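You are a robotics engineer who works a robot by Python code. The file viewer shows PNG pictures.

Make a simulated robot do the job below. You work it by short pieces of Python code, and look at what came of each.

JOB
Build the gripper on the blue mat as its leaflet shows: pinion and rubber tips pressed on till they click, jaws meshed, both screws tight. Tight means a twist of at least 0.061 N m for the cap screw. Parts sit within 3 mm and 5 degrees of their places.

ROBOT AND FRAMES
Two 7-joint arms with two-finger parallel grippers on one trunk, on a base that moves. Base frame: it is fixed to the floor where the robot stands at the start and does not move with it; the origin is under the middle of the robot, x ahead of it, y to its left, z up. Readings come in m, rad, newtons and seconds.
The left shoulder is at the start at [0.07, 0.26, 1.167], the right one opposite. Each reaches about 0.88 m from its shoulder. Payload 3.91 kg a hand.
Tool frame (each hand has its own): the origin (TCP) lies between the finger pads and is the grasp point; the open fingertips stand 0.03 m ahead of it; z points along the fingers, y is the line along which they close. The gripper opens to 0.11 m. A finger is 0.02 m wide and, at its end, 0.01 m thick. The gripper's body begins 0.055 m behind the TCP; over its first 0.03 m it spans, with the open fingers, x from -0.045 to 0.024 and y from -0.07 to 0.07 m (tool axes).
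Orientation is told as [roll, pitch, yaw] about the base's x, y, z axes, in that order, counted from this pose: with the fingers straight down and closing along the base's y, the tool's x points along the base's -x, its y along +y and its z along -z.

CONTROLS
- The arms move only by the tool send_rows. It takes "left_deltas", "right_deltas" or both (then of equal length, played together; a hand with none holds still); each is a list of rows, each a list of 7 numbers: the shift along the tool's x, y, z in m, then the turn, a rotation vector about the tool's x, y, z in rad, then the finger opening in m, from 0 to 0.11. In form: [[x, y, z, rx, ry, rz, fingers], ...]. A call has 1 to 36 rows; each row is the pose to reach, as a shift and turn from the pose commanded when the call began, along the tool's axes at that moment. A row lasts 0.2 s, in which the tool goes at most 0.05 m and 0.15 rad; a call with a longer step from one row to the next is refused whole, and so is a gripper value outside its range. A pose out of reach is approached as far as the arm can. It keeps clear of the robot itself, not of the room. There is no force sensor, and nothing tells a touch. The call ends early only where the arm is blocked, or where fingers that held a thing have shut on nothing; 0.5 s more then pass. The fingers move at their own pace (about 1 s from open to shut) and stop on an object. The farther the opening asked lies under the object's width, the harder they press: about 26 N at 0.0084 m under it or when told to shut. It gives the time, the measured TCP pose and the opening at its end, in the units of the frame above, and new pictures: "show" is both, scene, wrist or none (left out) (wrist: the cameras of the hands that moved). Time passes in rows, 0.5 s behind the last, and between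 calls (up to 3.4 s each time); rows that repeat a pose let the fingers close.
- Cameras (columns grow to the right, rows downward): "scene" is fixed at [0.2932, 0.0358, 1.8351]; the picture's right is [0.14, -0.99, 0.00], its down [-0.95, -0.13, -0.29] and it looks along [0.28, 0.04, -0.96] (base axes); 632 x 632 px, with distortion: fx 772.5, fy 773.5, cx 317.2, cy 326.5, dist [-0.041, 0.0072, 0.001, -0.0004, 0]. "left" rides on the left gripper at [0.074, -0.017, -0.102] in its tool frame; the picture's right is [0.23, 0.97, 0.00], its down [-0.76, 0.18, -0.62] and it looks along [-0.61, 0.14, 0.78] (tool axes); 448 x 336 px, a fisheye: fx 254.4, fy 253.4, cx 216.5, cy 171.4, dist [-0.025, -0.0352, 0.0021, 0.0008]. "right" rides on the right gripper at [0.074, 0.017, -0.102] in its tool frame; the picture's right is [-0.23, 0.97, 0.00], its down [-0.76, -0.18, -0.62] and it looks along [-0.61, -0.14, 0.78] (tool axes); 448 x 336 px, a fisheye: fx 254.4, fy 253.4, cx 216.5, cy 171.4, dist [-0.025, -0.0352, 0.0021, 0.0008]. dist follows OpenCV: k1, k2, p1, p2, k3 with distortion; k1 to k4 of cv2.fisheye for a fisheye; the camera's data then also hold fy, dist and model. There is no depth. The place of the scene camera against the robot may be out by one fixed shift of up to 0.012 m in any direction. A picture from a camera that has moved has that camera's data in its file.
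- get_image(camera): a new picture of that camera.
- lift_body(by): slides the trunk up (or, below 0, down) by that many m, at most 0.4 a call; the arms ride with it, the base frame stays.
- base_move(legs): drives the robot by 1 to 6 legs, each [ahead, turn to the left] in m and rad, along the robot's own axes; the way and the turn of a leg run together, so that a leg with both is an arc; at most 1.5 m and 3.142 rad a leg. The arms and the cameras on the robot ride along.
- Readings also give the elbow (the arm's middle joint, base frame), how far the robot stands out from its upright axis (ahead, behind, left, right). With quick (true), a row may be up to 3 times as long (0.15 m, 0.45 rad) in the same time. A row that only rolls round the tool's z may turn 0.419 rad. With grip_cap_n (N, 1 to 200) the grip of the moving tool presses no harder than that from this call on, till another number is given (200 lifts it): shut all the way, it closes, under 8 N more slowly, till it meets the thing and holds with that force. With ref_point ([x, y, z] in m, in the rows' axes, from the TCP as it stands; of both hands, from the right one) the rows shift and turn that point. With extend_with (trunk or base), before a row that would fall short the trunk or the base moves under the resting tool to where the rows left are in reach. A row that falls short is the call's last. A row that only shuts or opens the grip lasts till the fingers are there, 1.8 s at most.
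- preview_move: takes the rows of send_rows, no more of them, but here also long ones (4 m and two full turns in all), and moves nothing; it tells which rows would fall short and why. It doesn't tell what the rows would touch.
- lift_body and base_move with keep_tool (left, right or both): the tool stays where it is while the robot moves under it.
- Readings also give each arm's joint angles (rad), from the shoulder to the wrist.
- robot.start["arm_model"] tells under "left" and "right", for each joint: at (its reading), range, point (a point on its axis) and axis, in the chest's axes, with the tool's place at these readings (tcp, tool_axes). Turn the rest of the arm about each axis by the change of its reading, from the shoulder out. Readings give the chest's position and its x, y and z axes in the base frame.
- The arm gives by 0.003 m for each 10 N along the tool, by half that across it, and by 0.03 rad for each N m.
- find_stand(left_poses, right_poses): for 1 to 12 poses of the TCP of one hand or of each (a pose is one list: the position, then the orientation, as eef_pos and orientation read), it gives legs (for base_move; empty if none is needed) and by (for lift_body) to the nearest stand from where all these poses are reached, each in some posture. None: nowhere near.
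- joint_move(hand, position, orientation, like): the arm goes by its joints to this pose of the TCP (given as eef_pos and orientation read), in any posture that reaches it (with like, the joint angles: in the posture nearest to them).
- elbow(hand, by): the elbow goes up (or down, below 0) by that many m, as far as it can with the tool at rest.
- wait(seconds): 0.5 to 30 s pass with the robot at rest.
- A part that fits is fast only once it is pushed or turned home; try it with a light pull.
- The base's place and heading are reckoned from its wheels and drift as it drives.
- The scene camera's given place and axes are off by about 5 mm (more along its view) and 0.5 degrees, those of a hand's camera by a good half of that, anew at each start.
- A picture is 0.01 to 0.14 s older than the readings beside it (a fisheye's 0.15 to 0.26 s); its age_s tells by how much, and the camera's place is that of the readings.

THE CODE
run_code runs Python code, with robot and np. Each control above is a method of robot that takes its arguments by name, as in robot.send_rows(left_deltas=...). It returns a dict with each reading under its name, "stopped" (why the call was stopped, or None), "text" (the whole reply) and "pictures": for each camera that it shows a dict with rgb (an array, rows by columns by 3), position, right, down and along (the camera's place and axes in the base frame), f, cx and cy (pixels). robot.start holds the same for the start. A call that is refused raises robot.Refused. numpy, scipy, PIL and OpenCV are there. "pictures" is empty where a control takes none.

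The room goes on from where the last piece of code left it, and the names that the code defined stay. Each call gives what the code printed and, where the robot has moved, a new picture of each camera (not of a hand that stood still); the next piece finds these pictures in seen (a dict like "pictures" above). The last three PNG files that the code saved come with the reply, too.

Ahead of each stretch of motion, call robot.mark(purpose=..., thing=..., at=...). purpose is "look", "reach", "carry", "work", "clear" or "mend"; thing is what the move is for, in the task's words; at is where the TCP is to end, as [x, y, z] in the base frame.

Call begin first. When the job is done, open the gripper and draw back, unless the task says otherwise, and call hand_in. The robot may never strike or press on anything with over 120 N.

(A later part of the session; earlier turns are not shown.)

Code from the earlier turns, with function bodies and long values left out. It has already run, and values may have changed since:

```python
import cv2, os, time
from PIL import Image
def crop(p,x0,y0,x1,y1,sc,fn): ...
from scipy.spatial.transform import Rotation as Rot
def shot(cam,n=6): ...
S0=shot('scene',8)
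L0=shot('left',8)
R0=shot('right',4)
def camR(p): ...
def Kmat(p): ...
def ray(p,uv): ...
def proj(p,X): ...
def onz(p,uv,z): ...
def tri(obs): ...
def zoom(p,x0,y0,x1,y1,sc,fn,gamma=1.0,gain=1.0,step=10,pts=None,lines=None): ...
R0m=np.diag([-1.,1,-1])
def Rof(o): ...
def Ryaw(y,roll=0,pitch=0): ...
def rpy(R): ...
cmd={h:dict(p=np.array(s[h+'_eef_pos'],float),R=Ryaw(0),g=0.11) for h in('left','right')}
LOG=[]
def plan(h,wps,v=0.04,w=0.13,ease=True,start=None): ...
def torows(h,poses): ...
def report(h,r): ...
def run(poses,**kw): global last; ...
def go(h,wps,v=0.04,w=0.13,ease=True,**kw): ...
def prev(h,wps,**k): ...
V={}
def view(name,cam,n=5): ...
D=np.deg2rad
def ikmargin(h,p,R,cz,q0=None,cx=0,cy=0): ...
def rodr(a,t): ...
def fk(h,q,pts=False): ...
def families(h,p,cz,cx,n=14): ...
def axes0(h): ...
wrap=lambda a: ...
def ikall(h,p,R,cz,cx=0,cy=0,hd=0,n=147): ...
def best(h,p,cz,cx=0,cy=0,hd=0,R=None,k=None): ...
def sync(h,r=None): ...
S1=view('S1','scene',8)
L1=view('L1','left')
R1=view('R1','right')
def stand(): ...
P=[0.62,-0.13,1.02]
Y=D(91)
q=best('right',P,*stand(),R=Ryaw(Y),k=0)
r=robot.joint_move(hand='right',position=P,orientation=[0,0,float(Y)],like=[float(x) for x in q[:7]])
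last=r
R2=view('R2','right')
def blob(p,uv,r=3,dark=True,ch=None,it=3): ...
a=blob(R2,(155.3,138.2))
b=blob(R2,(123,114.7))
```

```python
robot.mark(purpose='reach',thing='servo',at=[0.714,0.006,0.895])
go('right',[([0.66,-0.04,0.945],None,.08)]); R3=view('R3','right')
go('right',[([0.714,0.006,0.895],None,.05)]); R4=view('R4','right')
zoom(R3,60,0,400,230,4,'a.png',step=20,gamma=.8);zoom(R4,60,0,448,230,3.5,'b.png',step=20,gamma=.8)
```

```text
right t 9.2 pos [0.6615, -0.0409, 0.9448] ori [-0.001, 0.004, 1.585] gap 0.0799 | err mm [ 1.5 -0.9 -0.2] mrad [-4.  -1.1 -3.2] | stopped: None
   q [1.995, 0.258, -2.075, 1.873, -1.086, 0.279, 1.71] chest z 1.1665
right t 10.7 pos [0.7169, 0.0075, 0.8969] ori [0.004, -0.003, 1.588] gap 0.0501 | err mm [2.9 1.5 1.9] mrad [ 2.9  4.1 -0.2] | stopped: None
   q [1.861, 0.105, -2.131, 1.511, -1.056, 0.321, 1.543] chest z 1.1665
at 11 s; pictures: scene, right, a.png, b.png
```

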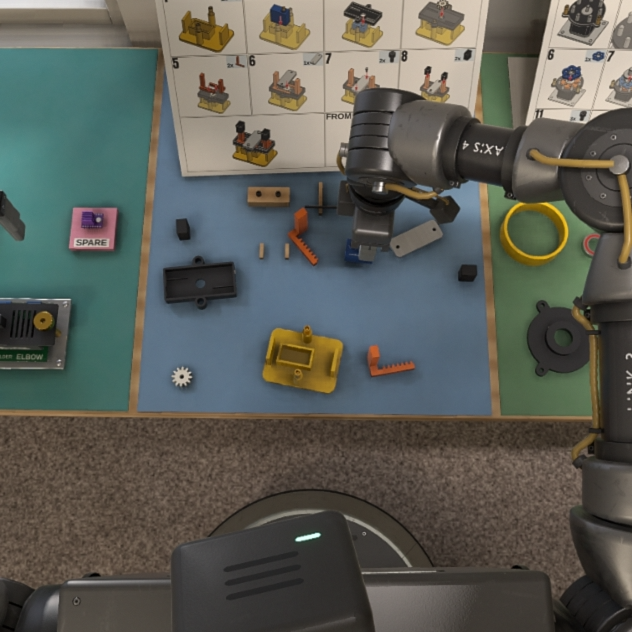

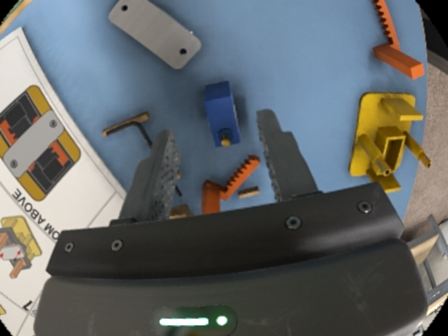

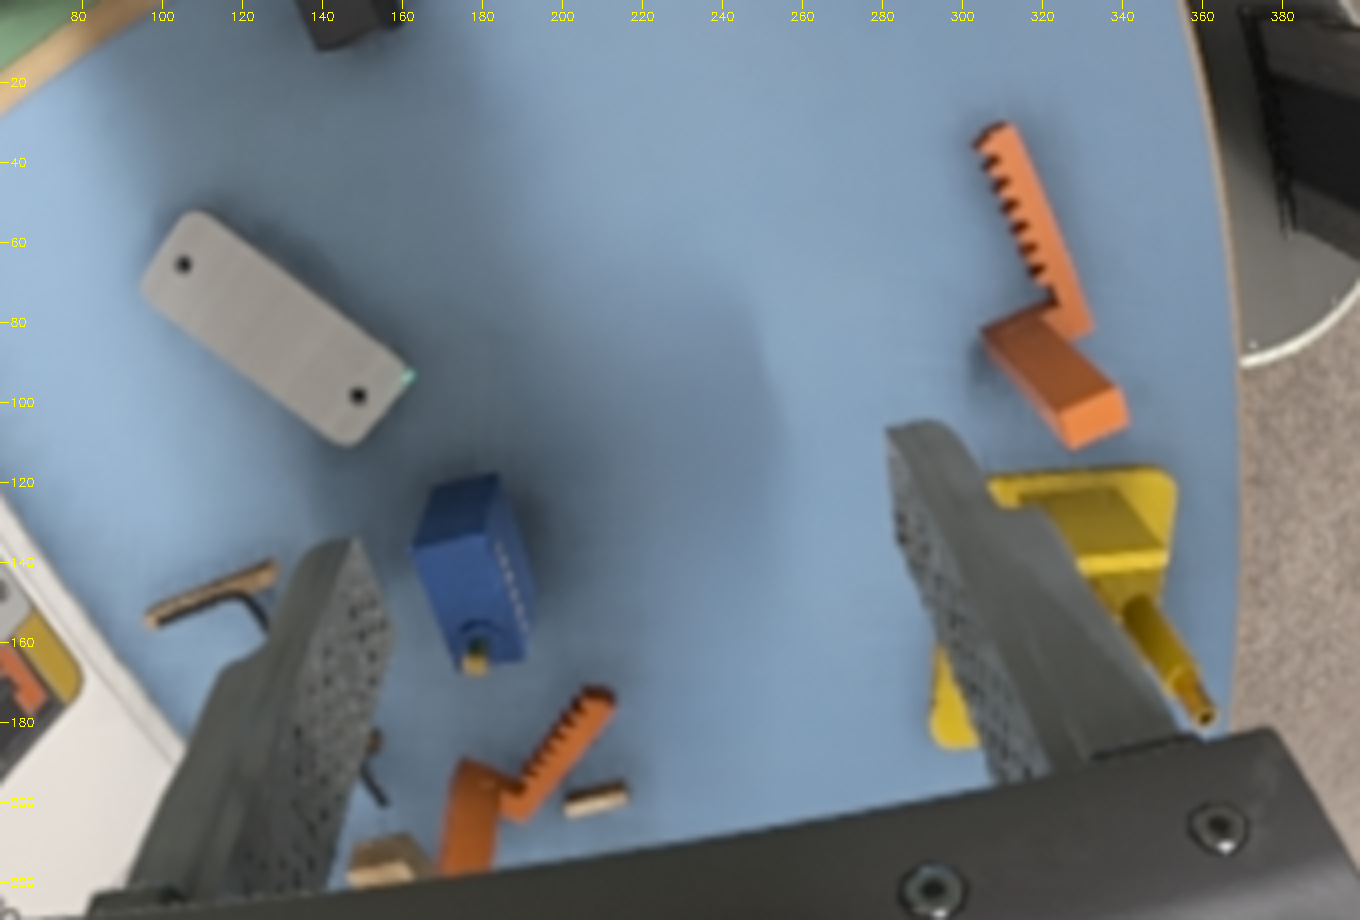

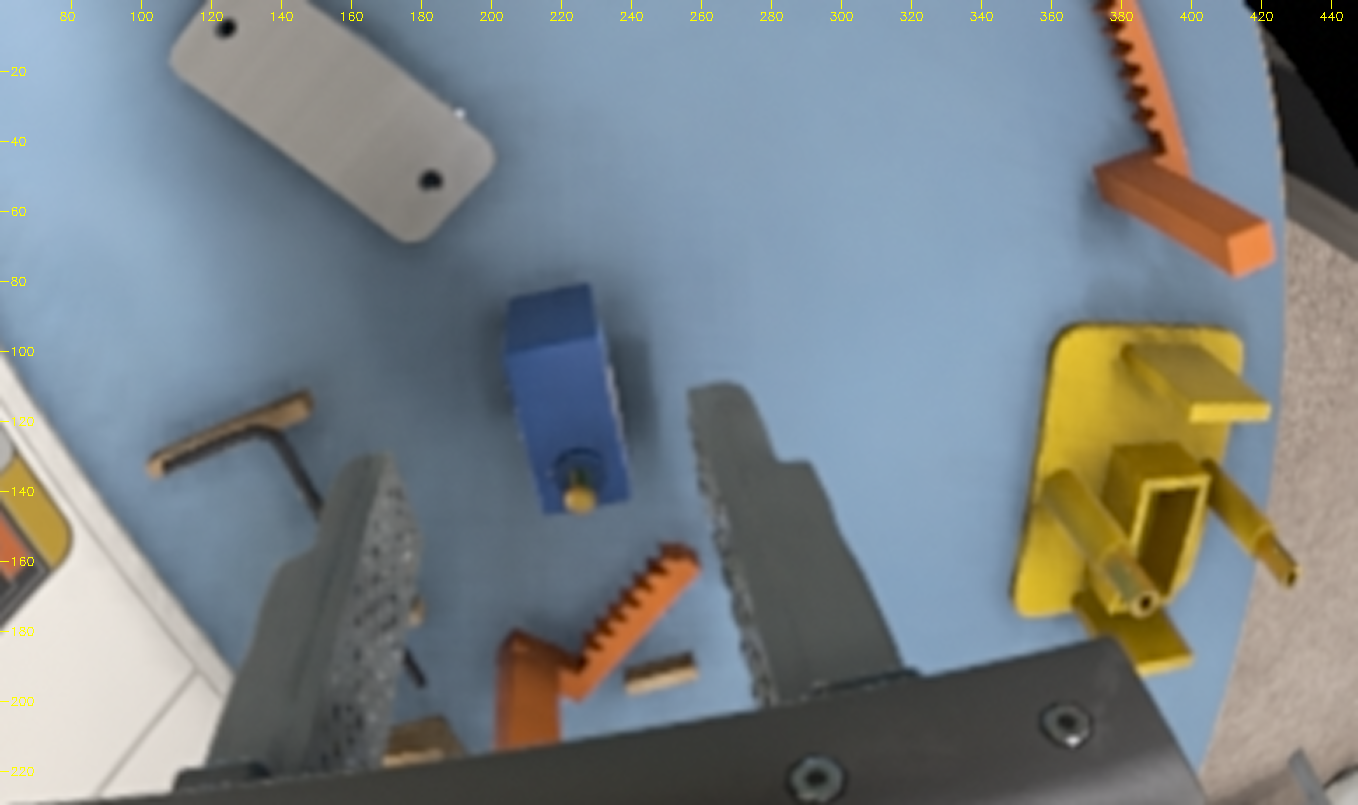

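```python
def fkw(h,q,st=(1.1665,.1505,.0105,.149)):
    a,b=fk(h,np.array(q)); Rz=rodr([0,0,1],st[3]); return Rz@a+[st[1],st[2],st[0]],Rz@b
for c,r in LOG: 
    a,b=fkw('right',r['right_joint angles']); print((a-c['right']['p'])*1e3,Rot.from_matrix(b@c['right']['R'].T).as_rotvec()*1e3,r['chest position'],r['chest axes'][0],r['chest axes'][2])
a,b=fkw('right',R2['q']); print((a-R2['cmd']['p'])*1e3,Rot.from_matrix(b@R2['cmd']['R'].T).as_rotvec()*1e3)
for n in('R0','R1','R2','R3','R4','L0','L1'):
    p=V[n]; print(n,p['tR'].T@(p['position']-p['tp']),Rot.from_matrix(p['tR'].T@camR(p)).as_rotvec(),'| vs cmd',p['cmd']['R'].T@(p['position']-p['cmd']['p']),Rot.from_matrix(p['cmd']['R'].T@camR(p)).as_rotvec())
zoom(R4,335,0,448,205,6,'a.png',gamma=.8);zoom(R4,110,70,330,230,6,'b.png',gamma=.8);zoom(R4,0,70,100,215,8,'c.png',gamma=.8)
```

```text
[-0.9104 -0.2901  0.897 ] [-3.3278 -1.4938 -0.0013] [0.1507, 0.0108, 1.1665] [0.9888, 0.1491, -0.0003] [0.0003, 0.0001, 1.0]
[1.8479 0.3033 2.3516] [ 2.0536  2.6162 -3.9482] [0.1507, 0.0112, 1.1665] [0.9888, 0.1492, -0.0004] [0.0003, 0.0005, 1.0]
[-0.4431  0.2905 -0.02  ] [ 1.7747 -2.5072 -1.2668]
R0 [ 0.0741  0.017  -0.1028] [-0.4775 -0.6033  1.7234] | vs cmd [ 0.0743  0.017  -0.1027] [-0.4792 -0.6047  1.7231]
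R1 [ 0.0748  0.0168 -0.0999] [-0.4789 -0.6024  1.7233] | vs cmd [ 0.0748  0.0168 -0.0999] [-0.4789 -0.6024  1.7233]
R2 [ 0.0728  0.0181 -0.1003] [-0.4765 -0.602   1.7231] | vs cmd [ 0.0725  0.018  -0.1012] [-0.4745 -0.6061  1.7217]
R3 [ 0.073   0.0196 -0.1007] [-0.4792 -0.6043  1.7205] | vs cmd [ 0.0735  0.0185 -0.1008] [-0.4743 -0.6033  1.7238]
R4 [ 0.073   0.0184 -0.1009] [-0.4764 -0.6033  1.7236] | vs cmd [ 0.0718  0.0151 -0.1027] [-0.4818 -0.6022  1.7249]
L0 [ 0.0735 -0.0161 -0.1035] [-0.5666 -0.449   1.2837] | vs cmd [ 0.0735 -0.0161 -0.1035] [-0.5671 -0.4491  1.2859]
L1 [ 0.0731 -0.017  -0.1014] [-0.5659 -0.4494  1.2873] | vs cmd [ 0.0731 -0.017  -0.1014] [-0.5659 -0.4494  1.2873]
at 11 s; pictures: a.png, b.png, c.png
```

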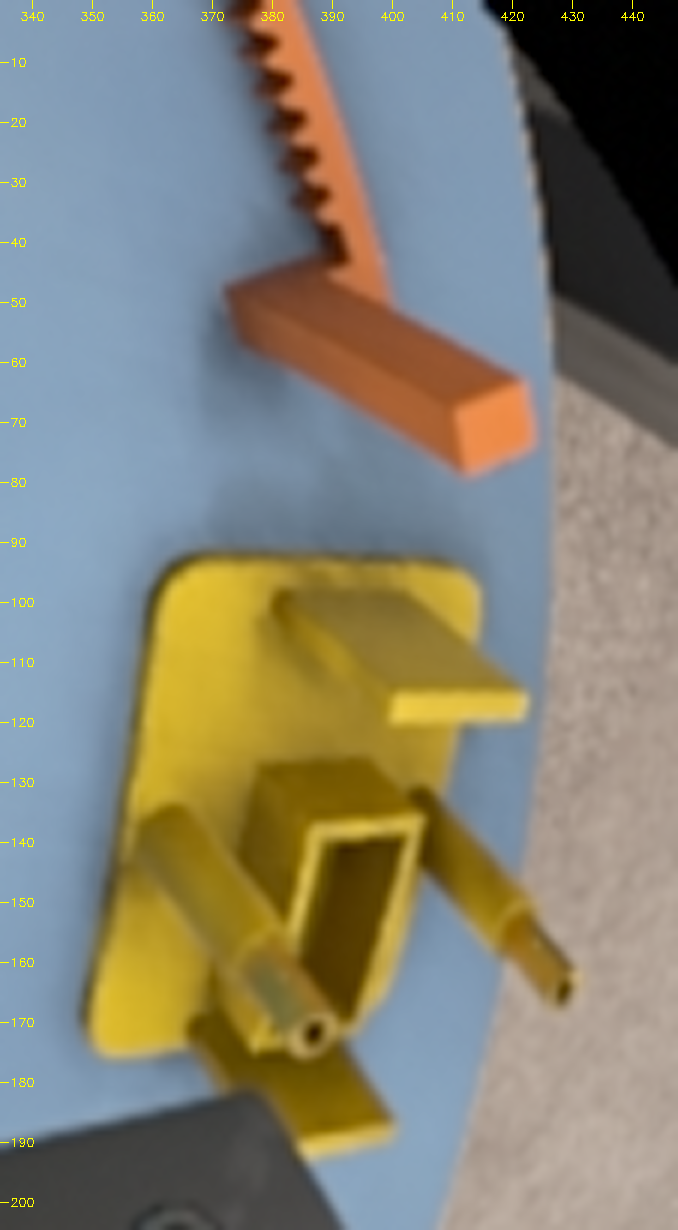

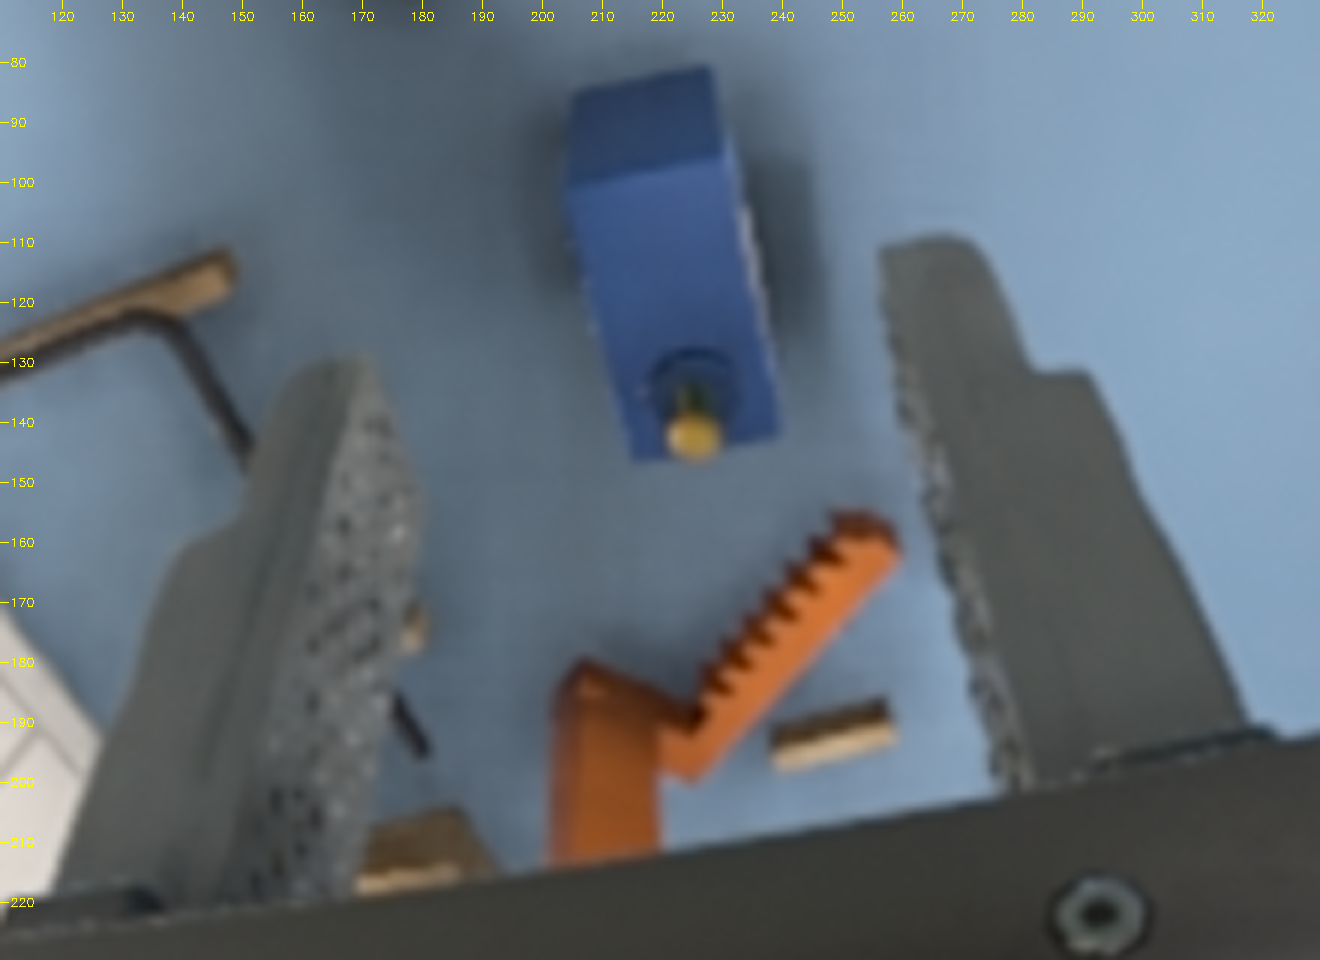

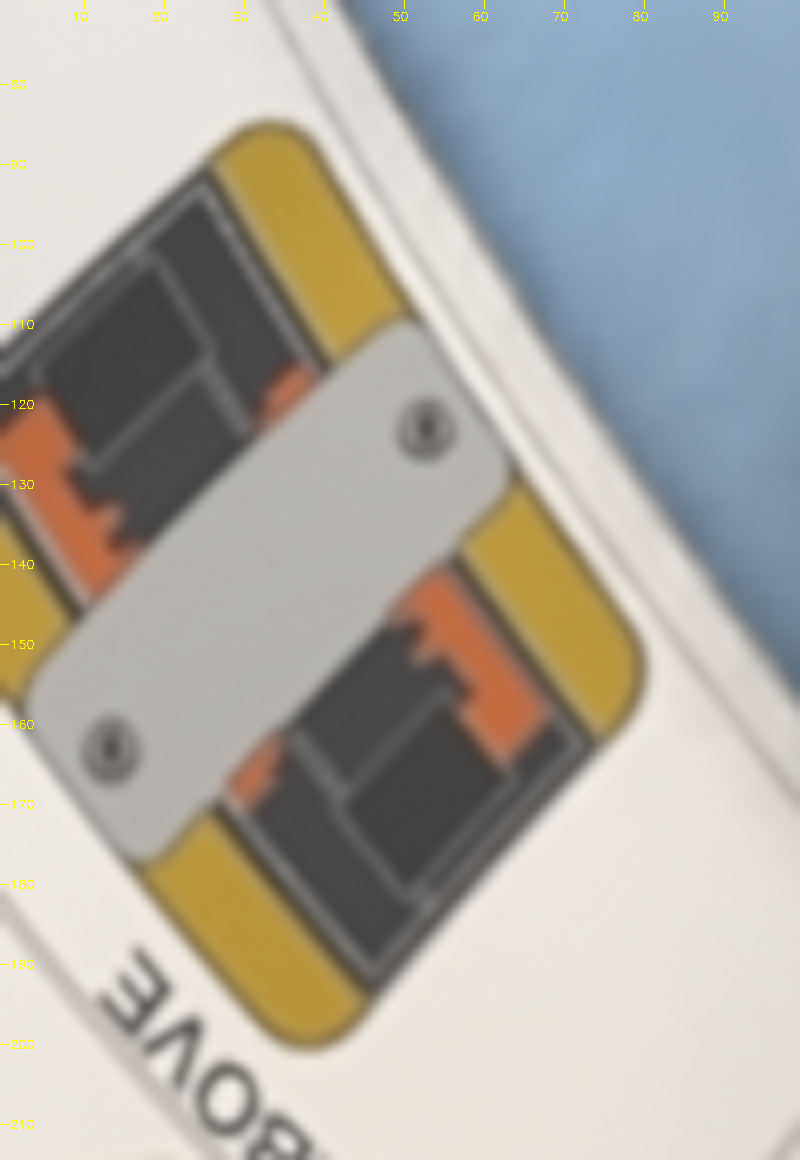

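```python
src=r'''
from scipy.ndimage import map_coordinates, spline_filter
HEN={'right':(np.array([.0738,.0173,-.1017]),Rot.from_rotvec([-.4777,-.6031,1.7228]).as_matrix())}
_M=np.diag([1.,-1,1]); HEN['left']=(_M@HEN['right'][0],_M@HEN['right'][1]@np.diag([-1.,1,1]))
def rv2m(r):
    t=np.sqrt(r[0]**2+r[1]**2+r[2]**2)
    return np.eye(3) if t<1e-12 else rodr(np.array(r)/t,t)
def m2rv(M): return Rot.from_matrix(M).as_rotvec()
def keys(pre,n): return [f'{pre}:{i}' for i in range(n)]
def vec(P,pre,n): return np.array([P[f'{pre}:{i}'] for i in range(n)])
def setv(pre,v,sg=None):
    for i,x in enumerate(v):
        PP[f'{pre}:{i}']=float(x)
        if sg is not None: PRI[f'{pre}:{i}']=(float(x),sg[i] if np.ndim(sg) else sg)
def addview(n,sp=.0006,sr=.0012):
    p=V[n]; h=p['cam']
    if h=='scene': return
    c=p['cmd']; Rc=camR(p)@HEN[h][1].T; pc=p['position']-Rc@HEN[h][0]
    ps=[p['tp'],pc]; rs=[m2rv(p['tR']@c['R'].T),m2rv(Rc@c['R'].T)]
    if 'q' in p:
        a,b=fkw(h,p['q']); ps.append(a+FKO[h]); rs.append(m2rv(b@c['R'].T))
    p['meas']=(np.array(ps)-c['p'],np.array(rs))
    setv('v:'+n,np.r_[np.mean(ps,0)-c['p'],np.mean(rs,0)],[sp]*3+[sr]*3)
def toolpose(n,P=None):
    P=P or PP; x=vec(P,'v:'+n,6); c=V[n]['cmd']; return c['p']+x[:3],rv2m(x[3:])@c['R']
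def hepose(h,P=None):
    e=vec(P or PP,'he:'+h,6); return HEN[h][0]+e[:3],rv2m(e[3:])@HEN[h][1]
def campose(n,P=None):
    P=P or PP; p=V[n]; h=p['cam']
    if h=='scene':
        x=vec(P,'sc',6); return p['position']+x[:3],rv2m(x[3:])@SCR
    t,R=toolpose(n,P); a,B=hepose(h,P); return t+R@a,R@B
def camkeys(n):
    h=V[n]['cam']; return keys('sc',6) if h=='scene' else keys('v:'+n,6)+keys('he:'+h,6)
def intr(n,P):
    p=V[n]; k=vec(P,'in:'+p['cam'],5); d=np.array(p['dist'],float).copy(); d[0]+=k[4]
    return dict(f=p['f']*(1+k[0]),fy=p['fy']*(1+k[0]+k[1]),cx=p['cx']+k[2]*p['f'],cy=p['cy']+k[3]*p['f'],dist=d,model=p['model'])
def C(n,P=None,tool=False):
    P=P or PP; o,R=hepose(V[n]['cam'],P) if tool else campose(n,P); q=dict(V[n]); q.update(intr(n,P)); q.update(position=o,right=R[:,0],down=R[:,1],along=R[:,2]); return q
def pj(n,X,P):
    o,R=campose(n,P); p=intr(n,P); Xc=(X-o)@R; k=p['dist']
    if p['model']=='fisheye':
        r=np.hypot(Xc[:,0],Xc[:,1])+1e-12; th=np.arctan2(r,Xc[:,2]); t2=np.minimum(th*th,1.7)
        g=th*(1+t2*(k[0]+t2*(k[1]+t2*(k[2]+t2*k[3]))))/r; x=Xc[:,0]*g; y=Xc[:,1]*g
    else:
        a=Xc[:,0]/Xc[:,2]; b=Xc[:,1]/Xc[:,2]; r2=a*a+b*b; g=1+k[0]*r2+k[1]*r2**2
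        x=a*g+2*k[2]*a*b+k[3]*(r2+2*a*a); y=b*g+k[2]*(r2+2*b*b)+2*k[3]*a*b
    return np.c_[p['f']*x+p['cx'],p['fy']*y+p['cy']]
def solve(blocks,free=None,it=4,cov=False):
    names=sorted({k for b in blocks for k in b[1] if (free is None or free(k)) and PRI.get(k,(0,1))[1]>0}); ix={k:i for i,k in enumerate(names)}
    for _ in range(it):
        H=np.zeros((len(names),)*2); g=np.zeros(len(names))
        for f,ks,sg,c in [b[:4] for b in blocks]:
            ks=[k for k in dict.fromkeys(ks) if k in ix]
            if not ks: continue
            r0=f(PP); J=np.empty((len(r0),len(ks)))
            for j,k in enumerate(ks):
                o=PP[k]; PP[k]=o+1e-6; J[:,j]=(f(PP)-r0)/1e-6; PP[k]=o
            w=1/(1+(r0/c)**2)/sg**2; I=[ix[k] for k in ks]
            H[np.ix_(I,I)]+=J.T@(J*w[:,None]); g[I]+=J.T@(w*r0)
        for k,i in ix.items():
            m,sg=PRI.get(k,(PP[k],.3)); H[i,i]+=1/sg**2; g[i]+=(PP[k]-m)/sg**2
        d=-np.linalg.solve(H,g)
        for k,i in ix.items(): PP[k]+=d[i]
    SD.update(dict(zip(names,np.sqrt(np.diag(np.linalg.inv(H))))))
def ptblocks(views=None):
    B=[]
    for n in {n for o in PTS.values() for n in o}:
        if views and n not in views: continue
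        ns=[k for k in PTS if n in PTS[k]]; uv=np.array([PTS[k][n] for k in ns],float)
        f=lambda P,n=n,ns=ns,uv=uv:(pj(n,np.array([vec(P,'p:'+k,3) for k in ns]),P)-uv).ravel()
        B.append((f,camkeys(n)+keys('in:'+V[n]['cam'],5)+sum([keys('p:'+k,3) for k in ns],[]),.5,1.5,n))
    return B
def addpt(k,**obs):
    PTS.setdefault(k,{}).update(obs)
    if len(PTS[k])>1: setv('p:'+k,tri([(C(n),uv) for n,uv in PTS[k].items()])[0])
'''
exec(src)
PP={};PRI={};SD={};PTS={};SCR=camR(S0);FKO={'left':np.zeros(3),'right':np.array([.0008,0,-.0008])}
setv('sc',np.zeros(6),[.012]*3+[.009]*3)
for h in('left','right'): setv('he:'+h,np.zeros(6),[.003]*3+[.005]*3)
for h in('left','right','scene'): setv('in:'+h,np.zeros(5),0)
for n in V: addview(n,*((.003,.003) if n in('L0','R0') else ()))
addpt('ch1',S0=blob(S0,(397.3,246.3)),R0=(422.3,182.5),R1=blob(R1,(410,127.3),2),R2=blob(R2,(155.3,138.2)),R3=blob(R3,(149,98.5),3.5),R4=blob(R4,(182.7,51),5))
addpt('ch2',S0=blob(S0,(433.7,229)),R0=(404.5,198.7),R1=blob(R1,(387.2,143),2),R2=blob(R2,(123,114.7)),R3=blob(R3,(105.3,65.6),3.5),R4=blob(R4,(124.3,7.6),4.5))
addpt('shaft',S0=(353.1,242.3),L0=(12.5,153),R1=(443,131),R2=(176.8,185.2),R3=(178,165.3),R4=(225.3,142.6))
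addpt('postF',S0=(306.5,327.8),L0=(12.8,95),R4=(387,171.8),R2=(271.3,199))
addpt('postN',S0=(297,371.3),L0=(12.6,60.8),R4=(428.6,164.3),R3=(361,178.6))
addpt('jB1',S0=(369,346),R2=(276,151.7),R3=(327.5,112),R4=(412.5,79))
addpt('jB2',S0=(379.3,356),R2=(285,141.3),R3=(339.5,96),R4=(422,62.7))
addpt('jB3',S0=(370.8,375.6),R2=(288,124.7),R3=(333.2,81.3))
addpt('sv1',S0=(374.8,241.5),R2=(165.5,165.5),R3=(162.6,136),R4=(204,100.3))
addpt('sv2',S0=(371.7,263.3),R2=(180,150.8),R3=(184,117.6),R4=(228,80.3))
addpt('cornR',S0=(491,415.5),R0=(390,99),R2=(294,6.5))
addpt('cornL',S0=(137.5,412),L0=(153,9))
addpt('pin',S0=blob(S0,(181.5,376.3)),L0=blob(L0,(110.3,41.8)))
addpt('scr1',S0=blob(S0,(258.3,193.3),4),L1=blob(L1,(25.5,118.5)))
addpt('scr2',S0=blob(S0,(277.7,193.6),4),L1=blob(L1,(16,117)))
addpt('trayhole',S0=(200.2,283),L1=(62.3,47))
addpt('stick2',S0=(286.5,250),L1=(12.2,74.2),R3=(208.7,200.6),R4=(249,194.6))
B=ptblocks(); solve(B,it=8)
for b in B: print(b[4],np.round(b[0](PP),1))
for k in('sc','he:left','he:right'): print(k,vec(PP,k,6)*1e3,vec(SD,k,6)*1e3)
for k in PTS: print(k,vec(PP,'p:'+k,3),vec(SD,'p:'+k,3)*1e3)
```

```text
R2 [ 0.3 -0.2  0.4 -0.1 -0.1  0.1 -0.2  0.4  0.2  0.2 -0.5 -0.  -0.4 -0.1  0.1  0.2  0.3 -0.1  0.1 -0.1]
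R4 [ 0.1  0.3 -0.2  0.1  0.1 -0.3  0.1 -0.3 -0.1 -0.1 -0.2  0.1  0.3 -0.1 -0.2 -0.1  0.   0.1  0.1 -0.1]
R1 [-0.   0.1  0.2 -0.1 -0.6  0.2]
R3 [-0.1 -0.3 -0.3 -0.1  0.4  0.1 -0.   0.2  0.  -0.1 -0.   0.   0.1  0.2 -0.1  0.2 -0.1 -0.1  0.   0.1]
S0 [-0.1  0.1  0.1  0.  -0.2 -0.4 -0.2 -0.1  0.1  0.1  0.2 -0.  -0.3  0.2  0.1  0.2  0.   0.6  0.1 -0.2 -0.  -0.3  0.1 -0.2 -0.   0.1 -0.  -0.  -0.  -0.1 -0.
  0.1  0.1 -0.1]
R0 [-0.2  0.8  0.2 -0.6  0.  -0.2]
L0 [-0.1  0.1  0.  -0.   0.   0.   0.1 -0.2 -0.   0.1]
L1 [-0.  -0.1 -0.  -0.1 -0.   0.1  0.1  0.1]
sc [  0.248   -9.077  -10.8629  -5.3914  -4.294   -3.79  ] [5.0127 5.5158 4.7255 5.2767 4.9331 3.3751]
he:left [-0.372   2.2029 -0.1579 -1.8608 -0.8117 -2.748 ] [2.1255 2.4851 2.4844 4.3551 4.2191 4.0365]
he:right [-0.1563  0.7338 -0.5423  0.385  -3.6557 -2.1479] [1.259  1.6789 2.4578 2.5933 3.0243 2.9939]
ch1 [ 0.7323 -0.0349  0.8055] [1.6216 1.2813 2.9609]
ch2 [ 0.7662 -0.0845  0.8059] [1.7394 1.2486 2.9477]
shaft [0.7134 0.0284 0.8456] [1.6208 1.3918 2.7794]
postF [0.5794 0.074  0.8584] [1.4884 1.3307 2.6733]
postN [0.52   0.0777 0.8583] [1.4777 1.311  2.6846]
jB1 [ 0.5665 -0.0103  0.857 ] [1.3813 1.1057 2.6713]
jB2 [ 0.5546 -0.0244  0.8568] [1.3658 1.0678 2.6743]
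jB3 [ 0.5393 -0.0192  0.8078] [1.3395 1.1347 2.9077]
sv1 [ 0.7224 -0.0018  0.8337] [1.6292 1.3684 2.9485]
sv2 [ 0.7038 -0.002   0.8012] [1.5424 1.3215 3.0296]
cornR [ 0.5094 -0.1862  0.7983] [1.2463 1.0257 3.1467]
cornL [0.4505 0.2864 0.7939] [1.8762 2.0189 5.6982]
pin [0.5041 0.2342 0.8064] [1.7725 1.792  4.3478]
scr1 [0.7797 0.1718 0.8216] [2.3424 1.8081 3.4317]
scr2 [0.7833 0.1441 0.8213] [2.3358 1.7585 3.4527]
trayhole [0.6399 0.2332 0.8044] [1.9312 1.8137 3.5738]
stick2 [0.7044 0.1201 0.8082] [1.7    1.5874 2.8138]
at 11 s; pictures: none, as the robot has not moved
```

```python
def onplane(p,uv,ax,val):
    d=ray(p,uv); o=np.array(p['position']); return o+d*((val-o[ax])/d[:,ax])[:,None]
for n,sg,uv in[('R2',1,[(305.3,103),(306.5,131),(336,187)]),('R2',-1,[(127.8,139.2),(139.2,162),(117.5,224)]),('R3',1,[(280.7,106.5),(283.3,135)]),('R3',-1,[(149,134),(158,157.5)]),('R4',1,[(256.2,110.7)]),('R4',-1,[(171.3,129),(180.5,152)])]:
    print(n,sg,np.round(onplane(C(n,tool=True),uv,1,sg*V[n]['gap']/2)*1e3,1).tolist())
print(onplane(C('R4',tool=True),[(256.2,110.7),(268,108.5),(274,112),(281.5,131),(291,131.5),(300,153),(317,190),(171.3,129),(158,135),(149,157),(139,162),(119,219)],0,.010)*1e3)
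src2=r'''
def rect(x0,x1,y0,y1): return np.array([[x0,y0],[x1,y0],[x1,y1],[x0,y1]],float)
_a=np.linspace(0,2*np.pi,24,endpoint=False); _c=np.c_[np.cos(_a),np.sin(_a)]*1.005
def circ(x,y,r): return _c*r+[x,y]
_b=np.linspace(0,np.pi/2,5)
def rrect(a,b,r): return np.vstack([np.c_[sx*(a-r)+r*np.cos(_b+k*np.pi/2),sy*(b-r)+r*np.sin(_b+k*np.pi/2)] for k,(sx,sy) in enumerate([(1,1),(-1,1),(-1,-1),(1,-1)])])
def defshape(name,fn,sg=3,**d):
    SH[name]=(fn,list(d))
    for k,v in d.items(): PP[f's:{name}:{k}']=v*1e-3; PRI[f's:{name}:{k}']=(v*1e-3,sg*1e-3)
class _NS: pass
def prims(sh,P):
    fn,ks=SH[sh]; d=_NS()
    for k in ks: setattr(d,k,P[f's:{sh}:{k}']*1e3)
    return fn(d)
def defobj(name,sh,pose,par='table',sg=None):
    OB[name]=dict(sh=sh,par=par); setv('o:'+name,pose,sg if sg is not None else [.02,.02,0,0,0,.3])
def objpose(o,n=None,P=None):
    P=P or PP; x=vec(P,'o:'+o,6); par=OB[o]['par']; t=x[:3].copy(); R=rv2m([x[3],x[4],0])@rodr([0,0,1],x[5])
    if par=='table': t[2]+=P['zt:0']; return t,R
    if par=='world': return t,R
    if par in('left','right'):
        a,B=toolpose(n,P); B=B@R0m
    else: a,B=objpose(par,n,P)
    return a+B@t,B@R
def objkeys(o,shape=True):
    par=OB[o]['par']; sh=OB[o]['sh']; k=keys('o:'+o,6)+([f's:{sh}:{x}' for x in SH[sh][1]] if shape else [])
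    return k+(['zt:0'] if par=='table' else objkeys(par,False) if par in OB else [])
def verts(o,n,P):
    L=[]
    for loops,z0,z1 in prims(OB[o]['sh'],P):
        for l in loops:
            for z in(z0,z1):
                a=np.empty((len(l),3)); a[:,:2]=l; a[:,2]=z; L.append(a)
    t,R=objpose(o,n,P); return np.vstack(L)@R.T*1e-3+t
def occluded(X,n,objs,eps=.25):
    c=campose(n)[0]; occ=np.zeros(len(X),bool)
    for o in objs:
        t,R=objpose(o,n); x=(X-t)@R*1e3; d=(c-t)@R*1e3-x; Ld=np.linalg.norm(d,axis=1); d/=Ld[:,None]; dz=np.where(np.abs(d[:,2])<1e-9,1e-9,d[:,2])
        for loops,z0,z1 in prims(OB[o]['sh'],PP):
            ta=(z0-x[:,2])/dz; tb=(z1-x[:,2])/dz; t0=np.maximum(np.minimum(ta,tb),eps); t1=np.minimum(np.maximum(ta,tb),Ld); I=np.where((t1>t0)&~occ)[0]
            if not len(I): continue
            A=np.vstack(loops); E=np.vstack([np.roll(l,-1,0)-l for l in loops])
            w=A[None]-x[I,None,:2]; dd=d[I,None,:2]+1e-9; den=dd[...,0]*E[None,:,1]-dd[...,1]*E[None,:,0]+1e-15
            tt=(w[...,0]*E[None,:,1]-w[...,1]*E[None,:,0])/den; ss=(w[...,0]*dd[...,1]-w[...,1]*dd[...,0])/den
            tt=np.sort(np.where((ss>=0)&(ss<1),tt,1e9),1); tt=np.c_[tt,np.full(len(I),1e9)] if tt.shape[1]%2 else tt
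            ok=tt[:,1::2]<1e8; tt=np.clip(tt,t0[I,None],t1[I,None]); occ[I]=((tt[:,1::2]-tt[:,0::2])*ok).sum(1)>.15
    return occ
BODY={'right':[(0,280),(40,280),(55,226),(120,221),(220,211),(335,184),(385,170),(402,173),(414,220),(408,240),(448,290),(448,336),(0,336)],
      'left':[(0,240),(10,215),(38,168),(62,178),(95,186),(200,208),(310,223),(380,228),(392,275),(412,336),(0,336)]}
def handmask(n):
    p=V[n]; h=p['cam']; m=np.zeros(p['rgb'].shape[:2],np.uint8)
    if h!='scene':
        cv2.fillPoly(m,[np.array(BODY[h],np.int32)],1); yy,xx=np.mgrid[:336,:448]; m[np.hypot(xx-216.5,yy-171.4)>250]=1
    for q in p.get('excl',[]): cv2.fillPoly(m,[np.array(q,np.int32)],1)
    m[:3]=1;m[-3:]=1;m[:,:3]=1;m[:,-3:]=1
    return m>0
def fingocc(X,n,mg=.0012):
    p=V[n]
    if p['cam']=='scene': return np.zeros(len(X),bool)
    t,R=toolpose(n); x=(X-t)@R; c=hepose(p['cam'])[0]; d=c-x; g=p['gap']/2; occ=np.zeros(len(X),bool)
    for sg in(1,-1):
        for th,z0,z1,w in FBOX:
            lo=np.array([-w-mg,min(sg*(g-mg),sg*(g+th+mg)),z0]); hi=np.array([w+mg,max(sg*(g-mg),sg*(g+th+mg)),z1+mg])
            a=(lo-x)/d; b=(hi-x)/d; occ|=np.minimum(np.maximum(a,b).min(1),1)>np.maximum(np.minimum(a,b).max(1),0)
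    return occ
def samples(o,n,objs,sp=1.5):
    VX=verts(o,n,PP); uv=pj(n,VX,PP); t,R=objpose(o,n); c=((campose(n)[0]-t)@R*1e3)[:2]; E=[]; b=0
    for loops,z0,z1 in prims(OB[o]['sh'],PP):
        for l in loops:
            m=len(l); e=np.roll(l,-1,0)-l; e/=np.linalg.norm(e,axis=1)[:,None]+1e-12; fr=(e[:,0]*(c-l)[:,1]-e[:,1]*(c-l)[:,0])>0
            for i in range(m):
                E+=[(b+i,b+(i+1)%m),(b+m+i,b+m+(i+1)%m)]
                if e[i]@e[i-1]<.75 or fr[i]!=fr[i-1]: E.append((b+i,b+m+i))
            b+=2*m
    I=[];J=[];T_=[]
    for i,j in E:
        k=int(np.clip(np.linalg.norm(uv[i]-uv[j])/sp+(i*.618%1),0,150))
        I+=[i]*k;J+=[j]*k;T_+=list((np.arange(k)+.5)/max(k,1))
    I=np.array(I,int);J=np.array(J,int);T_=np.array(T_)[:,None]; X=VX[I]*(1-T_)+VX[J]*T_; u=pj(n,X,PP); tg=pj(n,X+(VX[J]-VX[I])*1e-3,PP)-u; tg/=np.linalg.norm(tg,axis=1)[:,None]+1e-15
    M=handmask(n); co,cR=campose(n); dd=(X-co)@cR
    ok=~M[np.clip(np.round(u[:,1]).astype(int),0,M.shape[0]-1),np.clip(np.round(u[:,0]).astype(int),0,M.shape[1]-1)]&(dd[:,2]>.4*np.linalg.norm(dd,axis=1))
    ok&=~fingocc(X,n); k=np.where(ok)[0]
    if len(k): ok[k]=~occluded(X[k],n,objs)
    return dict(I=I[ok],J=J[ok],T=T_[ok],u=u[ok],tg=tg[ok],X=X[ok])
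def edgeblocks(n,objs=None,rad=2.5,thr=2.5,sg=.6,c=.6,sep=2.2):
    from scipy.spatial import cKDTree
    p=V[n]; allo=p['objs']; objs=allo if objs is None else [o for o in objs if o in allo]
    if 'sp' not in p: p['sp']=[spline_filter(np.sqrt(np.clip(p['f32'][...,k],0,None)+8)*22) for k in range(3)]
    B=[]
    for o in objs:
        S=samples(o,n,allo); u=S['u']; tg=S['tg']
        if len(u)<4: continue
        nr=np.c_[-tg[:,1],tg[:,0]]; keep=np.ones(len(u),bool)
        pr=cKDTree(u).query_pairs(sep,output_type='ndarray')
        if len(pr):
            a,b=pr.T; bad=(np.abs(((u[a]-u[b])*nr[a]).sum(1))>.7)&(np.abs((tg[a]*tg[b]).sum(1))>.7); keep[a[bad]]=False; keep[b[bad]]=False
        ss=np.arange(-rad-.5,rad+.51,.25); G=0
        for a in(-.7,0,.7):
            q=u[:,None]+nr[:,None]*ss[None,:,None]+tg[:,None]*a
            G=G+np.stack([map_coordinates(im,[q[...,1],q[...,0]],order=3,prefilter=False,mode='nearest') for im in p['sp']],-1)/3
        g=np.linalg.norm(G[:,4:]-G[:,:-4],axis=2); s2=ss[2:-2]
        pk=np.zeros_like(g,bool); pk[:,1:-1]=(g[:,1:-1]>g[:,:-2])&(g[:,1:-1]>=g[:,2:])&(g[:,1:-1]>thr)
        sc=np.where(pk,np.sqrt(g)*np.exp(-(s2/rad)**2),0); k=np.clip(sc.argmax(1),1,len(s2)-2); ar=np.arange(len(u)); keep&=sc.max(1)>0
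        y0,y1,y2=g[ar,k-1],g[ar,k],g[ar,k+1]; off=s2[k]+.25*np.clip(.5*(y0-y2)/(y0-2*y1+y2-1e-9),-1,1)
        if keep.sum()<4: continue
        m=(u+nr*off[:,None])[keep]; I,J,T_,nk=S['I'][keep],S['J'][keep],S['T'][keep],nr[keep]
        def f(P,o=o,I=I,J=J,T_=T_,nk=nk,m=m):
            VX=verts(o,n,P); return ((pj(n,VX[I]*(1-T_)+VX[J]*T_,P)-m)*nk).sum(1)
        B.append((f,camkeys(n)+keys('in:'+p['cam'],5)+objkeys(o),sg*np.sqrt(1+(6/y1[keep])**2),c,(n,o),m))
    return B
def overlay(n,box,sc,fn,gamma=.8,objs=None,both=False,gain=1.):
    p=V[n]; x0,y0,x1,y1=box; x0=max(0,int(x0)); y0=max(0,int(y0)); zoom(p,x0,y0,x1,y1,sc,fn,gamma=gamma,gain=gain); o=np.array(Image.open(fn)); raw=o.copy()
    for k,ob in enumerate(objs or p['objs']):
        u=samples(ob,n,p['objs'],sp=3/sc)['u']; q=np.round((u-[x0,y0]+.5)*sc-.5).astype(int); ok=(q[:,0]>=0)&(q[:,1]>=0)&(q[:,0]<o.shape[1]-1)&(q[:,1]<o.shape[0]-1); q=q[ok]
        for dx,dy in((0,0),(1,0),(0,1)): o[q[:,1]+dy,q[:,0]+dx]=[(255,0,255),(0,255,0),(0,255,255),(255,40,40)][k%4]
    Image.fromarray(np.hstack([raw,o]) if both else o).save(fn)
def fit(views,objs=None,free=None,rads=(3,2,1.5),pts=False,it=2,verbose=True,extra=[],**k):
    for rad in rads:
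        B=sum([edgeblocks(n,objs,rad=rad,c=rad/3,**k) for n in views],[]); solve(B+(ptblocks(views) if pts else [])+extra,free,it=it)
    if verbose: print('; '.join(f"{b[4][0]}/{b[4][1]} {len(b[5])} {np.median(np.abs(b[0](PP))):.2f}" for b in B))
def showsh(*shs):
    for sh in shs: print(sh,{k:round(float(PP[f's:{sh}:{k}'])*1e3,2) for k in SH[sh][1]})
def showo(*os):
    for o in os:
        x=vec(PP,'o:'+o,6); print(o,np.round(x[:3]*1e3,2),'deg',np.round(np.rad2deg(x[3:]),2),'sd',np.round([SD.get(k,0)*1e3 for k in keys('o:'+o,6)],2))
'''
exec(src2)
SH={};OB={}; setv('zt',[.802],.01); FBOX=[(.0105,.005,.030,.0105),(.016,-.02,.009,.0105),(.022,-.06,-.015,.012)]
defshape('base',lambda d:[([rrect(d.a,d.b,d.r)],0,d.t)]+[([rect(s*d.wx-d.wt,s*d.wx+d.wt,-d.wy,d.wy)],d.t,d.wh) for s in(1,-1)]+[([circ(0,s*d.py,d.pr)],d.t,d.ph) for s in(1,-1)]+[([circ(0,s*d.py,d.qr),circ(0,s*d.py,d.hr)],d.ph,d.qh) for s in(1,-1)]+[([rect(d.kx-d.ka-d.kt,d.kx+d.ka+d.kt,-d.kb-d.kt,d.kb+d.kt),rect(d.kx-d.ka,d.kx+d.ka,-d.kb,d.kb)],d.t,d.kh)],a=51,b=38,r=9,t=4,wx=45,wt=2,wy=16,wh=36,py=30,pr=6,ph=36,qr=4,hr=2,qh=56,kx=-10,ka=20.5,kb=10,kt=2.5,kh=22)
defshape('servo',lambda d:[([rect(-d.a,d.c,-d.b,d.b)],0,d.h),([circ(0,0,d.r1)],d.h,d.h1),([circ(0,0,d.r2)],d.h1,d.h2)],a=30,c=10,b=9.5,h=32,r1=5.5,h1=34,r2=3,h2=44)
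defshape('cover',lambda d:[([rrect(d.a,d.b,d.r),circ(d.p,0,d.hr),circ(-d.p,0,d.hr)],0,d.t)],a=38,b=15,r=5,p=30,hr=2.3,t=3)
def jawf(d):
    L=[(-d.a,-d.y0),(d.L,-d.y0),(d.L,-d.yr)]
    for i in range(7)[::-1]:
        x=d.t0+i*d.pt; L+=[(min(x+d.wr,d.L-.01),-d.yr),(x+d.wt,-d.yt),(x-d.wt,-d.yt),(x-d.wr,-d.yr)]
    L+=[(d.a,-d.yr),(d.a,-d.b),(-d.a,-d.b)]
    return [([np.array(L)],0,d.t),([rect(-d.a,d.a,-d.b,d.b)],0,d.h)]
defshape('jaw',jawf,a=5,b=8,h=55,t=6,y0=21,yr=14.5,yt=10.5,L=55,t0=15,pt=6.283,wr=2.3,wt=.8)
defobj('base','base',[.5497,.0758,0,0,0,D(-93.6)]); defobj('servo0','servo',[.7134,.0284,0,0,0,D(90.5)]); defobj('cover0','cover',[.7492,-.0597,0,0,0,D(-55.7)])
c=C('S0'); a=onz(c,(374,350.5),.857); e=onz(c,(414,368.3),.808)-onz(c,(370.8,375.6),.808); defobj('jawB0','jaw',[a[0],a[1],0,0,0,np.arctan2(e[1],e[0])])
a=onz(c,(300.3,212.8),.857); e=onz(c,(313,264.5),.808)-onz(c,(287.3,233.3),.808); defobj('jawA0','jaw',[a[0],a[1],0,0,0,np.arctan2(e[1],e[0])])
for n in V: V[n]['objs']=['base','servo0','cover0','jawB0','jawA0']
overlay('R4',(100,0,448,220),4,'a.png'); overlay('S0',(250,195,450,400),5,'b.png')
```

```text
R2 1 [[10.6, 54.9, 25.9], [-8.6, 54.9, 26.5], [-8.8, 54.9, -23.9]]
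R2 -1 [[8.3, -54.9, 30.2], [-10.8, -54.9, 30.8], [-11.3, -54.9, -23.0]]
R3 1 [[11.6, 40.0, 24.2], [-8.1, 40.0, 25.6]]
R3 -1 [[8.0, -40.0, 30.7], [-9.3, -40.0, 29.1]]
R4 1 [[19.1, 25.0, 8.8]]
R4 -1 [[7.9, -25.0, 30.4], [-10.3, -25.0, 31.6]]
[[ 10.      26.2251  27.4553]
 [ 10.      33.095   27.6344]
 [ 10.      35.4791  22.0501]
 [ 10.      35.0457   1.0617]
 [ 10.      39.3146  -0.8205]
 [ 10.      38.8641 -18.5789]
 [ 10.      39.2696 -41.3185]
 [ 10.     -23.6867  26.2463]
 [ 10.     -31.3786  22.55  ]
 [ 10.     -31.9784   0.7523]
 [ 10.     -37.082   -1.9315]
 [ 10.     -36.6868 -40.2351]]
at 11 s; pictures: a.png, b.png
```

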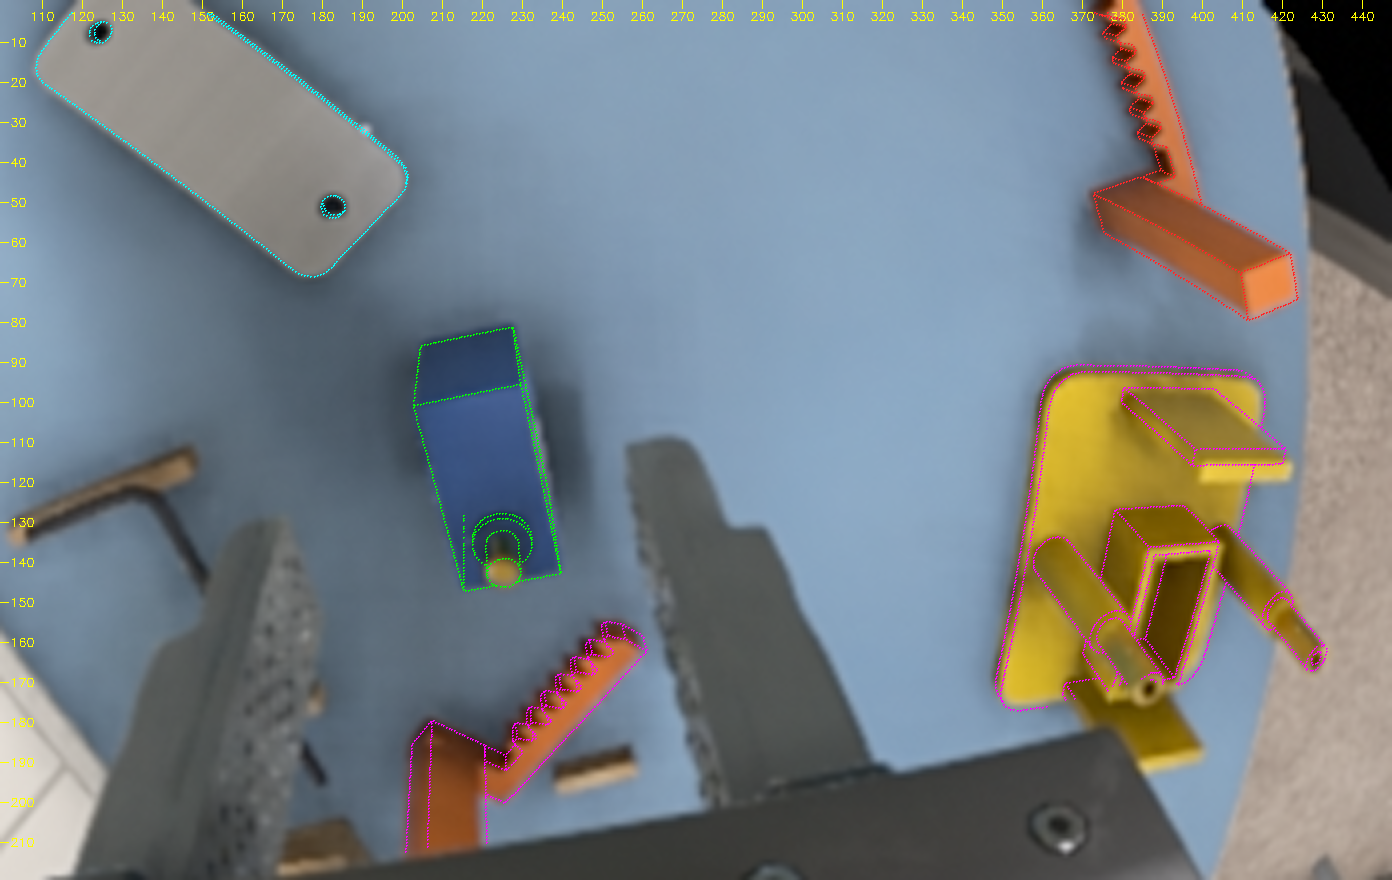

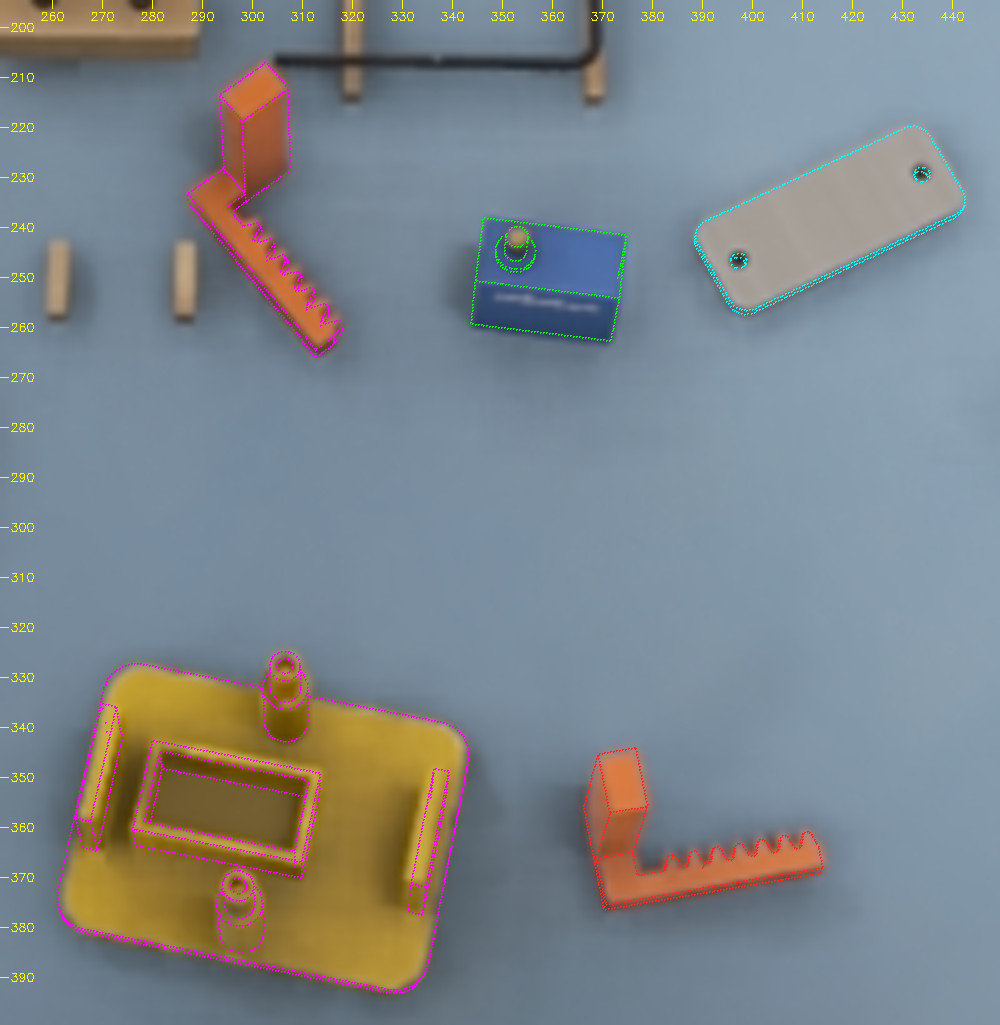

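```python
FBOX=[(.010,-.001,.030,.0105),(.0145,-.06,.001,.0105)]
PP['s:base:wx']=.044;PP['s:base:wh']=.038;PP['s:base:ph']=.038;PP['s:base:a']=.05
BODY['right']=[(0,280),(40,280),(55,226),(120,223),(220,211),(300,195),(380,177),(402,173),(414,220),(408,240),(448,290),(448,336),(0,336)]
t0=time.time()
ALLV=['S0','L0','R0','R1','L1','R2','R3','R4']
fit(ALLV,pts=True,rads=(2,1.5,1.2)); print(time.time()-t0)
showsh(*SH); showo(*OB); print(PP['zt:0'],SD['zt:0'])
for k in('sc','he:left','he:right'): print(k,vec(PP,k,6)*1e3,vec(SD,k,6)*1e3)
for n in ALLV[1:]: print(n,np.round(vec(PP,'v:'+n,6)*1e3,2),np.round([PRI[k][0]*1e3 for k in keys('v:'+n,6)],2))
overlay('R4',(100,0,448,220),4,'a.png'); overlay('S0',(250,195,450,400),5,'b.png')
```

```text
S0/base 409 0.19; S0/servo0 106 0.19; S0/cover0 55 0.05; S0/jawB0 93 0.22; S0/jawA0 71 0.27; L0/base 160 0.25; L0/servo0 56 0.10; L0/cover0 9 0.10; L0/jawA0 32 0.12; R0/servo0 41 0.19; R0/cover0 19 0.06; R0/jawB0 35 0.21; R1/servo0 58 0.10; R1/cover0 80 0.12; R1/jawB0 20 0.26; L1/jawA0 46 0.14; R2/base 196 0.21; R2/servo0 82 0.18; R2/cover0 77 0.07; R2/jawB0 136 0.16; R2/jawA0 51 0.28; R3/base 109 0.18; R3/servo0 132 0.18; R3/cover0 147 0.08; R3/jawB0 159 0.20; R3/jawA0 108 0.27; R4/base 365 0.22; R4/servo0 167 0.21; R4/cover0 103 0.05; R4/jawB0 208 0.23; R4/jawA0 176 0.24
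2.1115498542785645
base {'a': 50.08, 'b': 37.8, 'r': 9.85, 't': 4.3, 'wx': 43.41, 'wt': 2.47, 'wy': 15.47, 'wh': 40.63, 'py': 29.87, 'pr': 5.7, 'ph': 40.46, 'qr': 4.1, 'hr': 1.75, 'qh': 57.99, 'kx': -10.33, 'ka': 21.08, 'kb': 10.91, 'kt': 2.22, 'kh': 23.13}
servo {'a': 29.74, 'c': 9.56, 'b': 9.47, 'h': 34.46, 'r1': 5.71, 'h1': 35.28, 'r2': 2.73, 'h2': 45.91}
cover {'a': 38.16, 'b': 15.31, 'r': 6.37, 'p': 29.95, 'hr': 1.91, 't': 6.09}
jaw {'a': 4.8, 'b': 7.5, 'h': 56.82, 't': 7.45, 'y0': 21.47, 'yr': 14.16, 'yt': 10.9, 'L': 54.82, 't0': 13.95, 'pt': 6.28, 'wr': 2.37, 'wt': 1.02}
base [548.63  75.91   0.  ] deg [  0.     0.   -93.72] sd [1.   1.01 0.   0.   0.   3.04]
servo0 [711.91  27.69   0.  ] deg [ 0.    0.   90.06] sd [1.15 1.1  0.   0.   0.   4.07]
cover0 [747.8  -60.02   0.  ] deg [  0.     0.   -55.54] sd [1.15 1.03 0.   0.   0.   3.44]
jawB0 [560.07 -17.59   0.  ] deg [  0.   0. -72.] sd [0.87 0.83 0.   0.   0.   4.41]
jawA0 [741.09 104.98   0.  ] deg [   0.      0.   -133.61] sd [1.31 1.27 0.   0.   0.   4.84]
0.8012620942574586 0.002435056361239543
sc [-1.1392 -7.1982 -8.4375 -6.5854 -4.1582 -5.799 ] [2.5855 2.3477 3.5797 2.0324 2.4944 2.7019]
he:left [-0.4851  2.9113  0.8824 -3.438  -1.1028 -1.9192] [1.8564 2.2116 2.3322 3.377  3.1298 3.1283]
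he:right [-0.3216  2.1133 -1.4947  1.2092 -2.1876 -2.5304] [0.89   0.9848 2.2693 1.1785 1.2636 2.6483]
L0 [-2.1   0.39  2.71 -0.9   0.1  -0.38] [0.1  0.64 0.87 0.06 0.29 0.12]
R0 [-3.39 -1.3   0.96  0.29 -2.76  0.12] [-0.16 -0.17  0.57 -0.03 -1.97 -0.3 ]
R1 [ 0.64  0.07 -1.53  0.66 -0.73 -1.07] [ 0.38  0.02 -1.37  0.91 -1.03 -0.3 ]
L1 [ 0.43  0.28 -0.73 -0.44  0.91  1.2 ] [ 0.34  0.14 -0.62 -0.75  0.9   1.05]
R2 [ 0.2   1.24 -0.33  1.23 -2.88 -0.17] [ 0.19  0.65 -0.09  0.83 -3.46 -0.61]
R3 [ 0.19 -0.36  0.38 -3.74 -1.4  -1.51] [ 0.16 -0.38 -0.38 -3.17 -1.41 -1.55]
R4 [ 2.35  0.59  1.2   2.85  2.85 -1.46] [ 2.5   1.33  1.52  2.38  3.37 -1.8 ]
at 11 s; pictures: a.png, b.png
```

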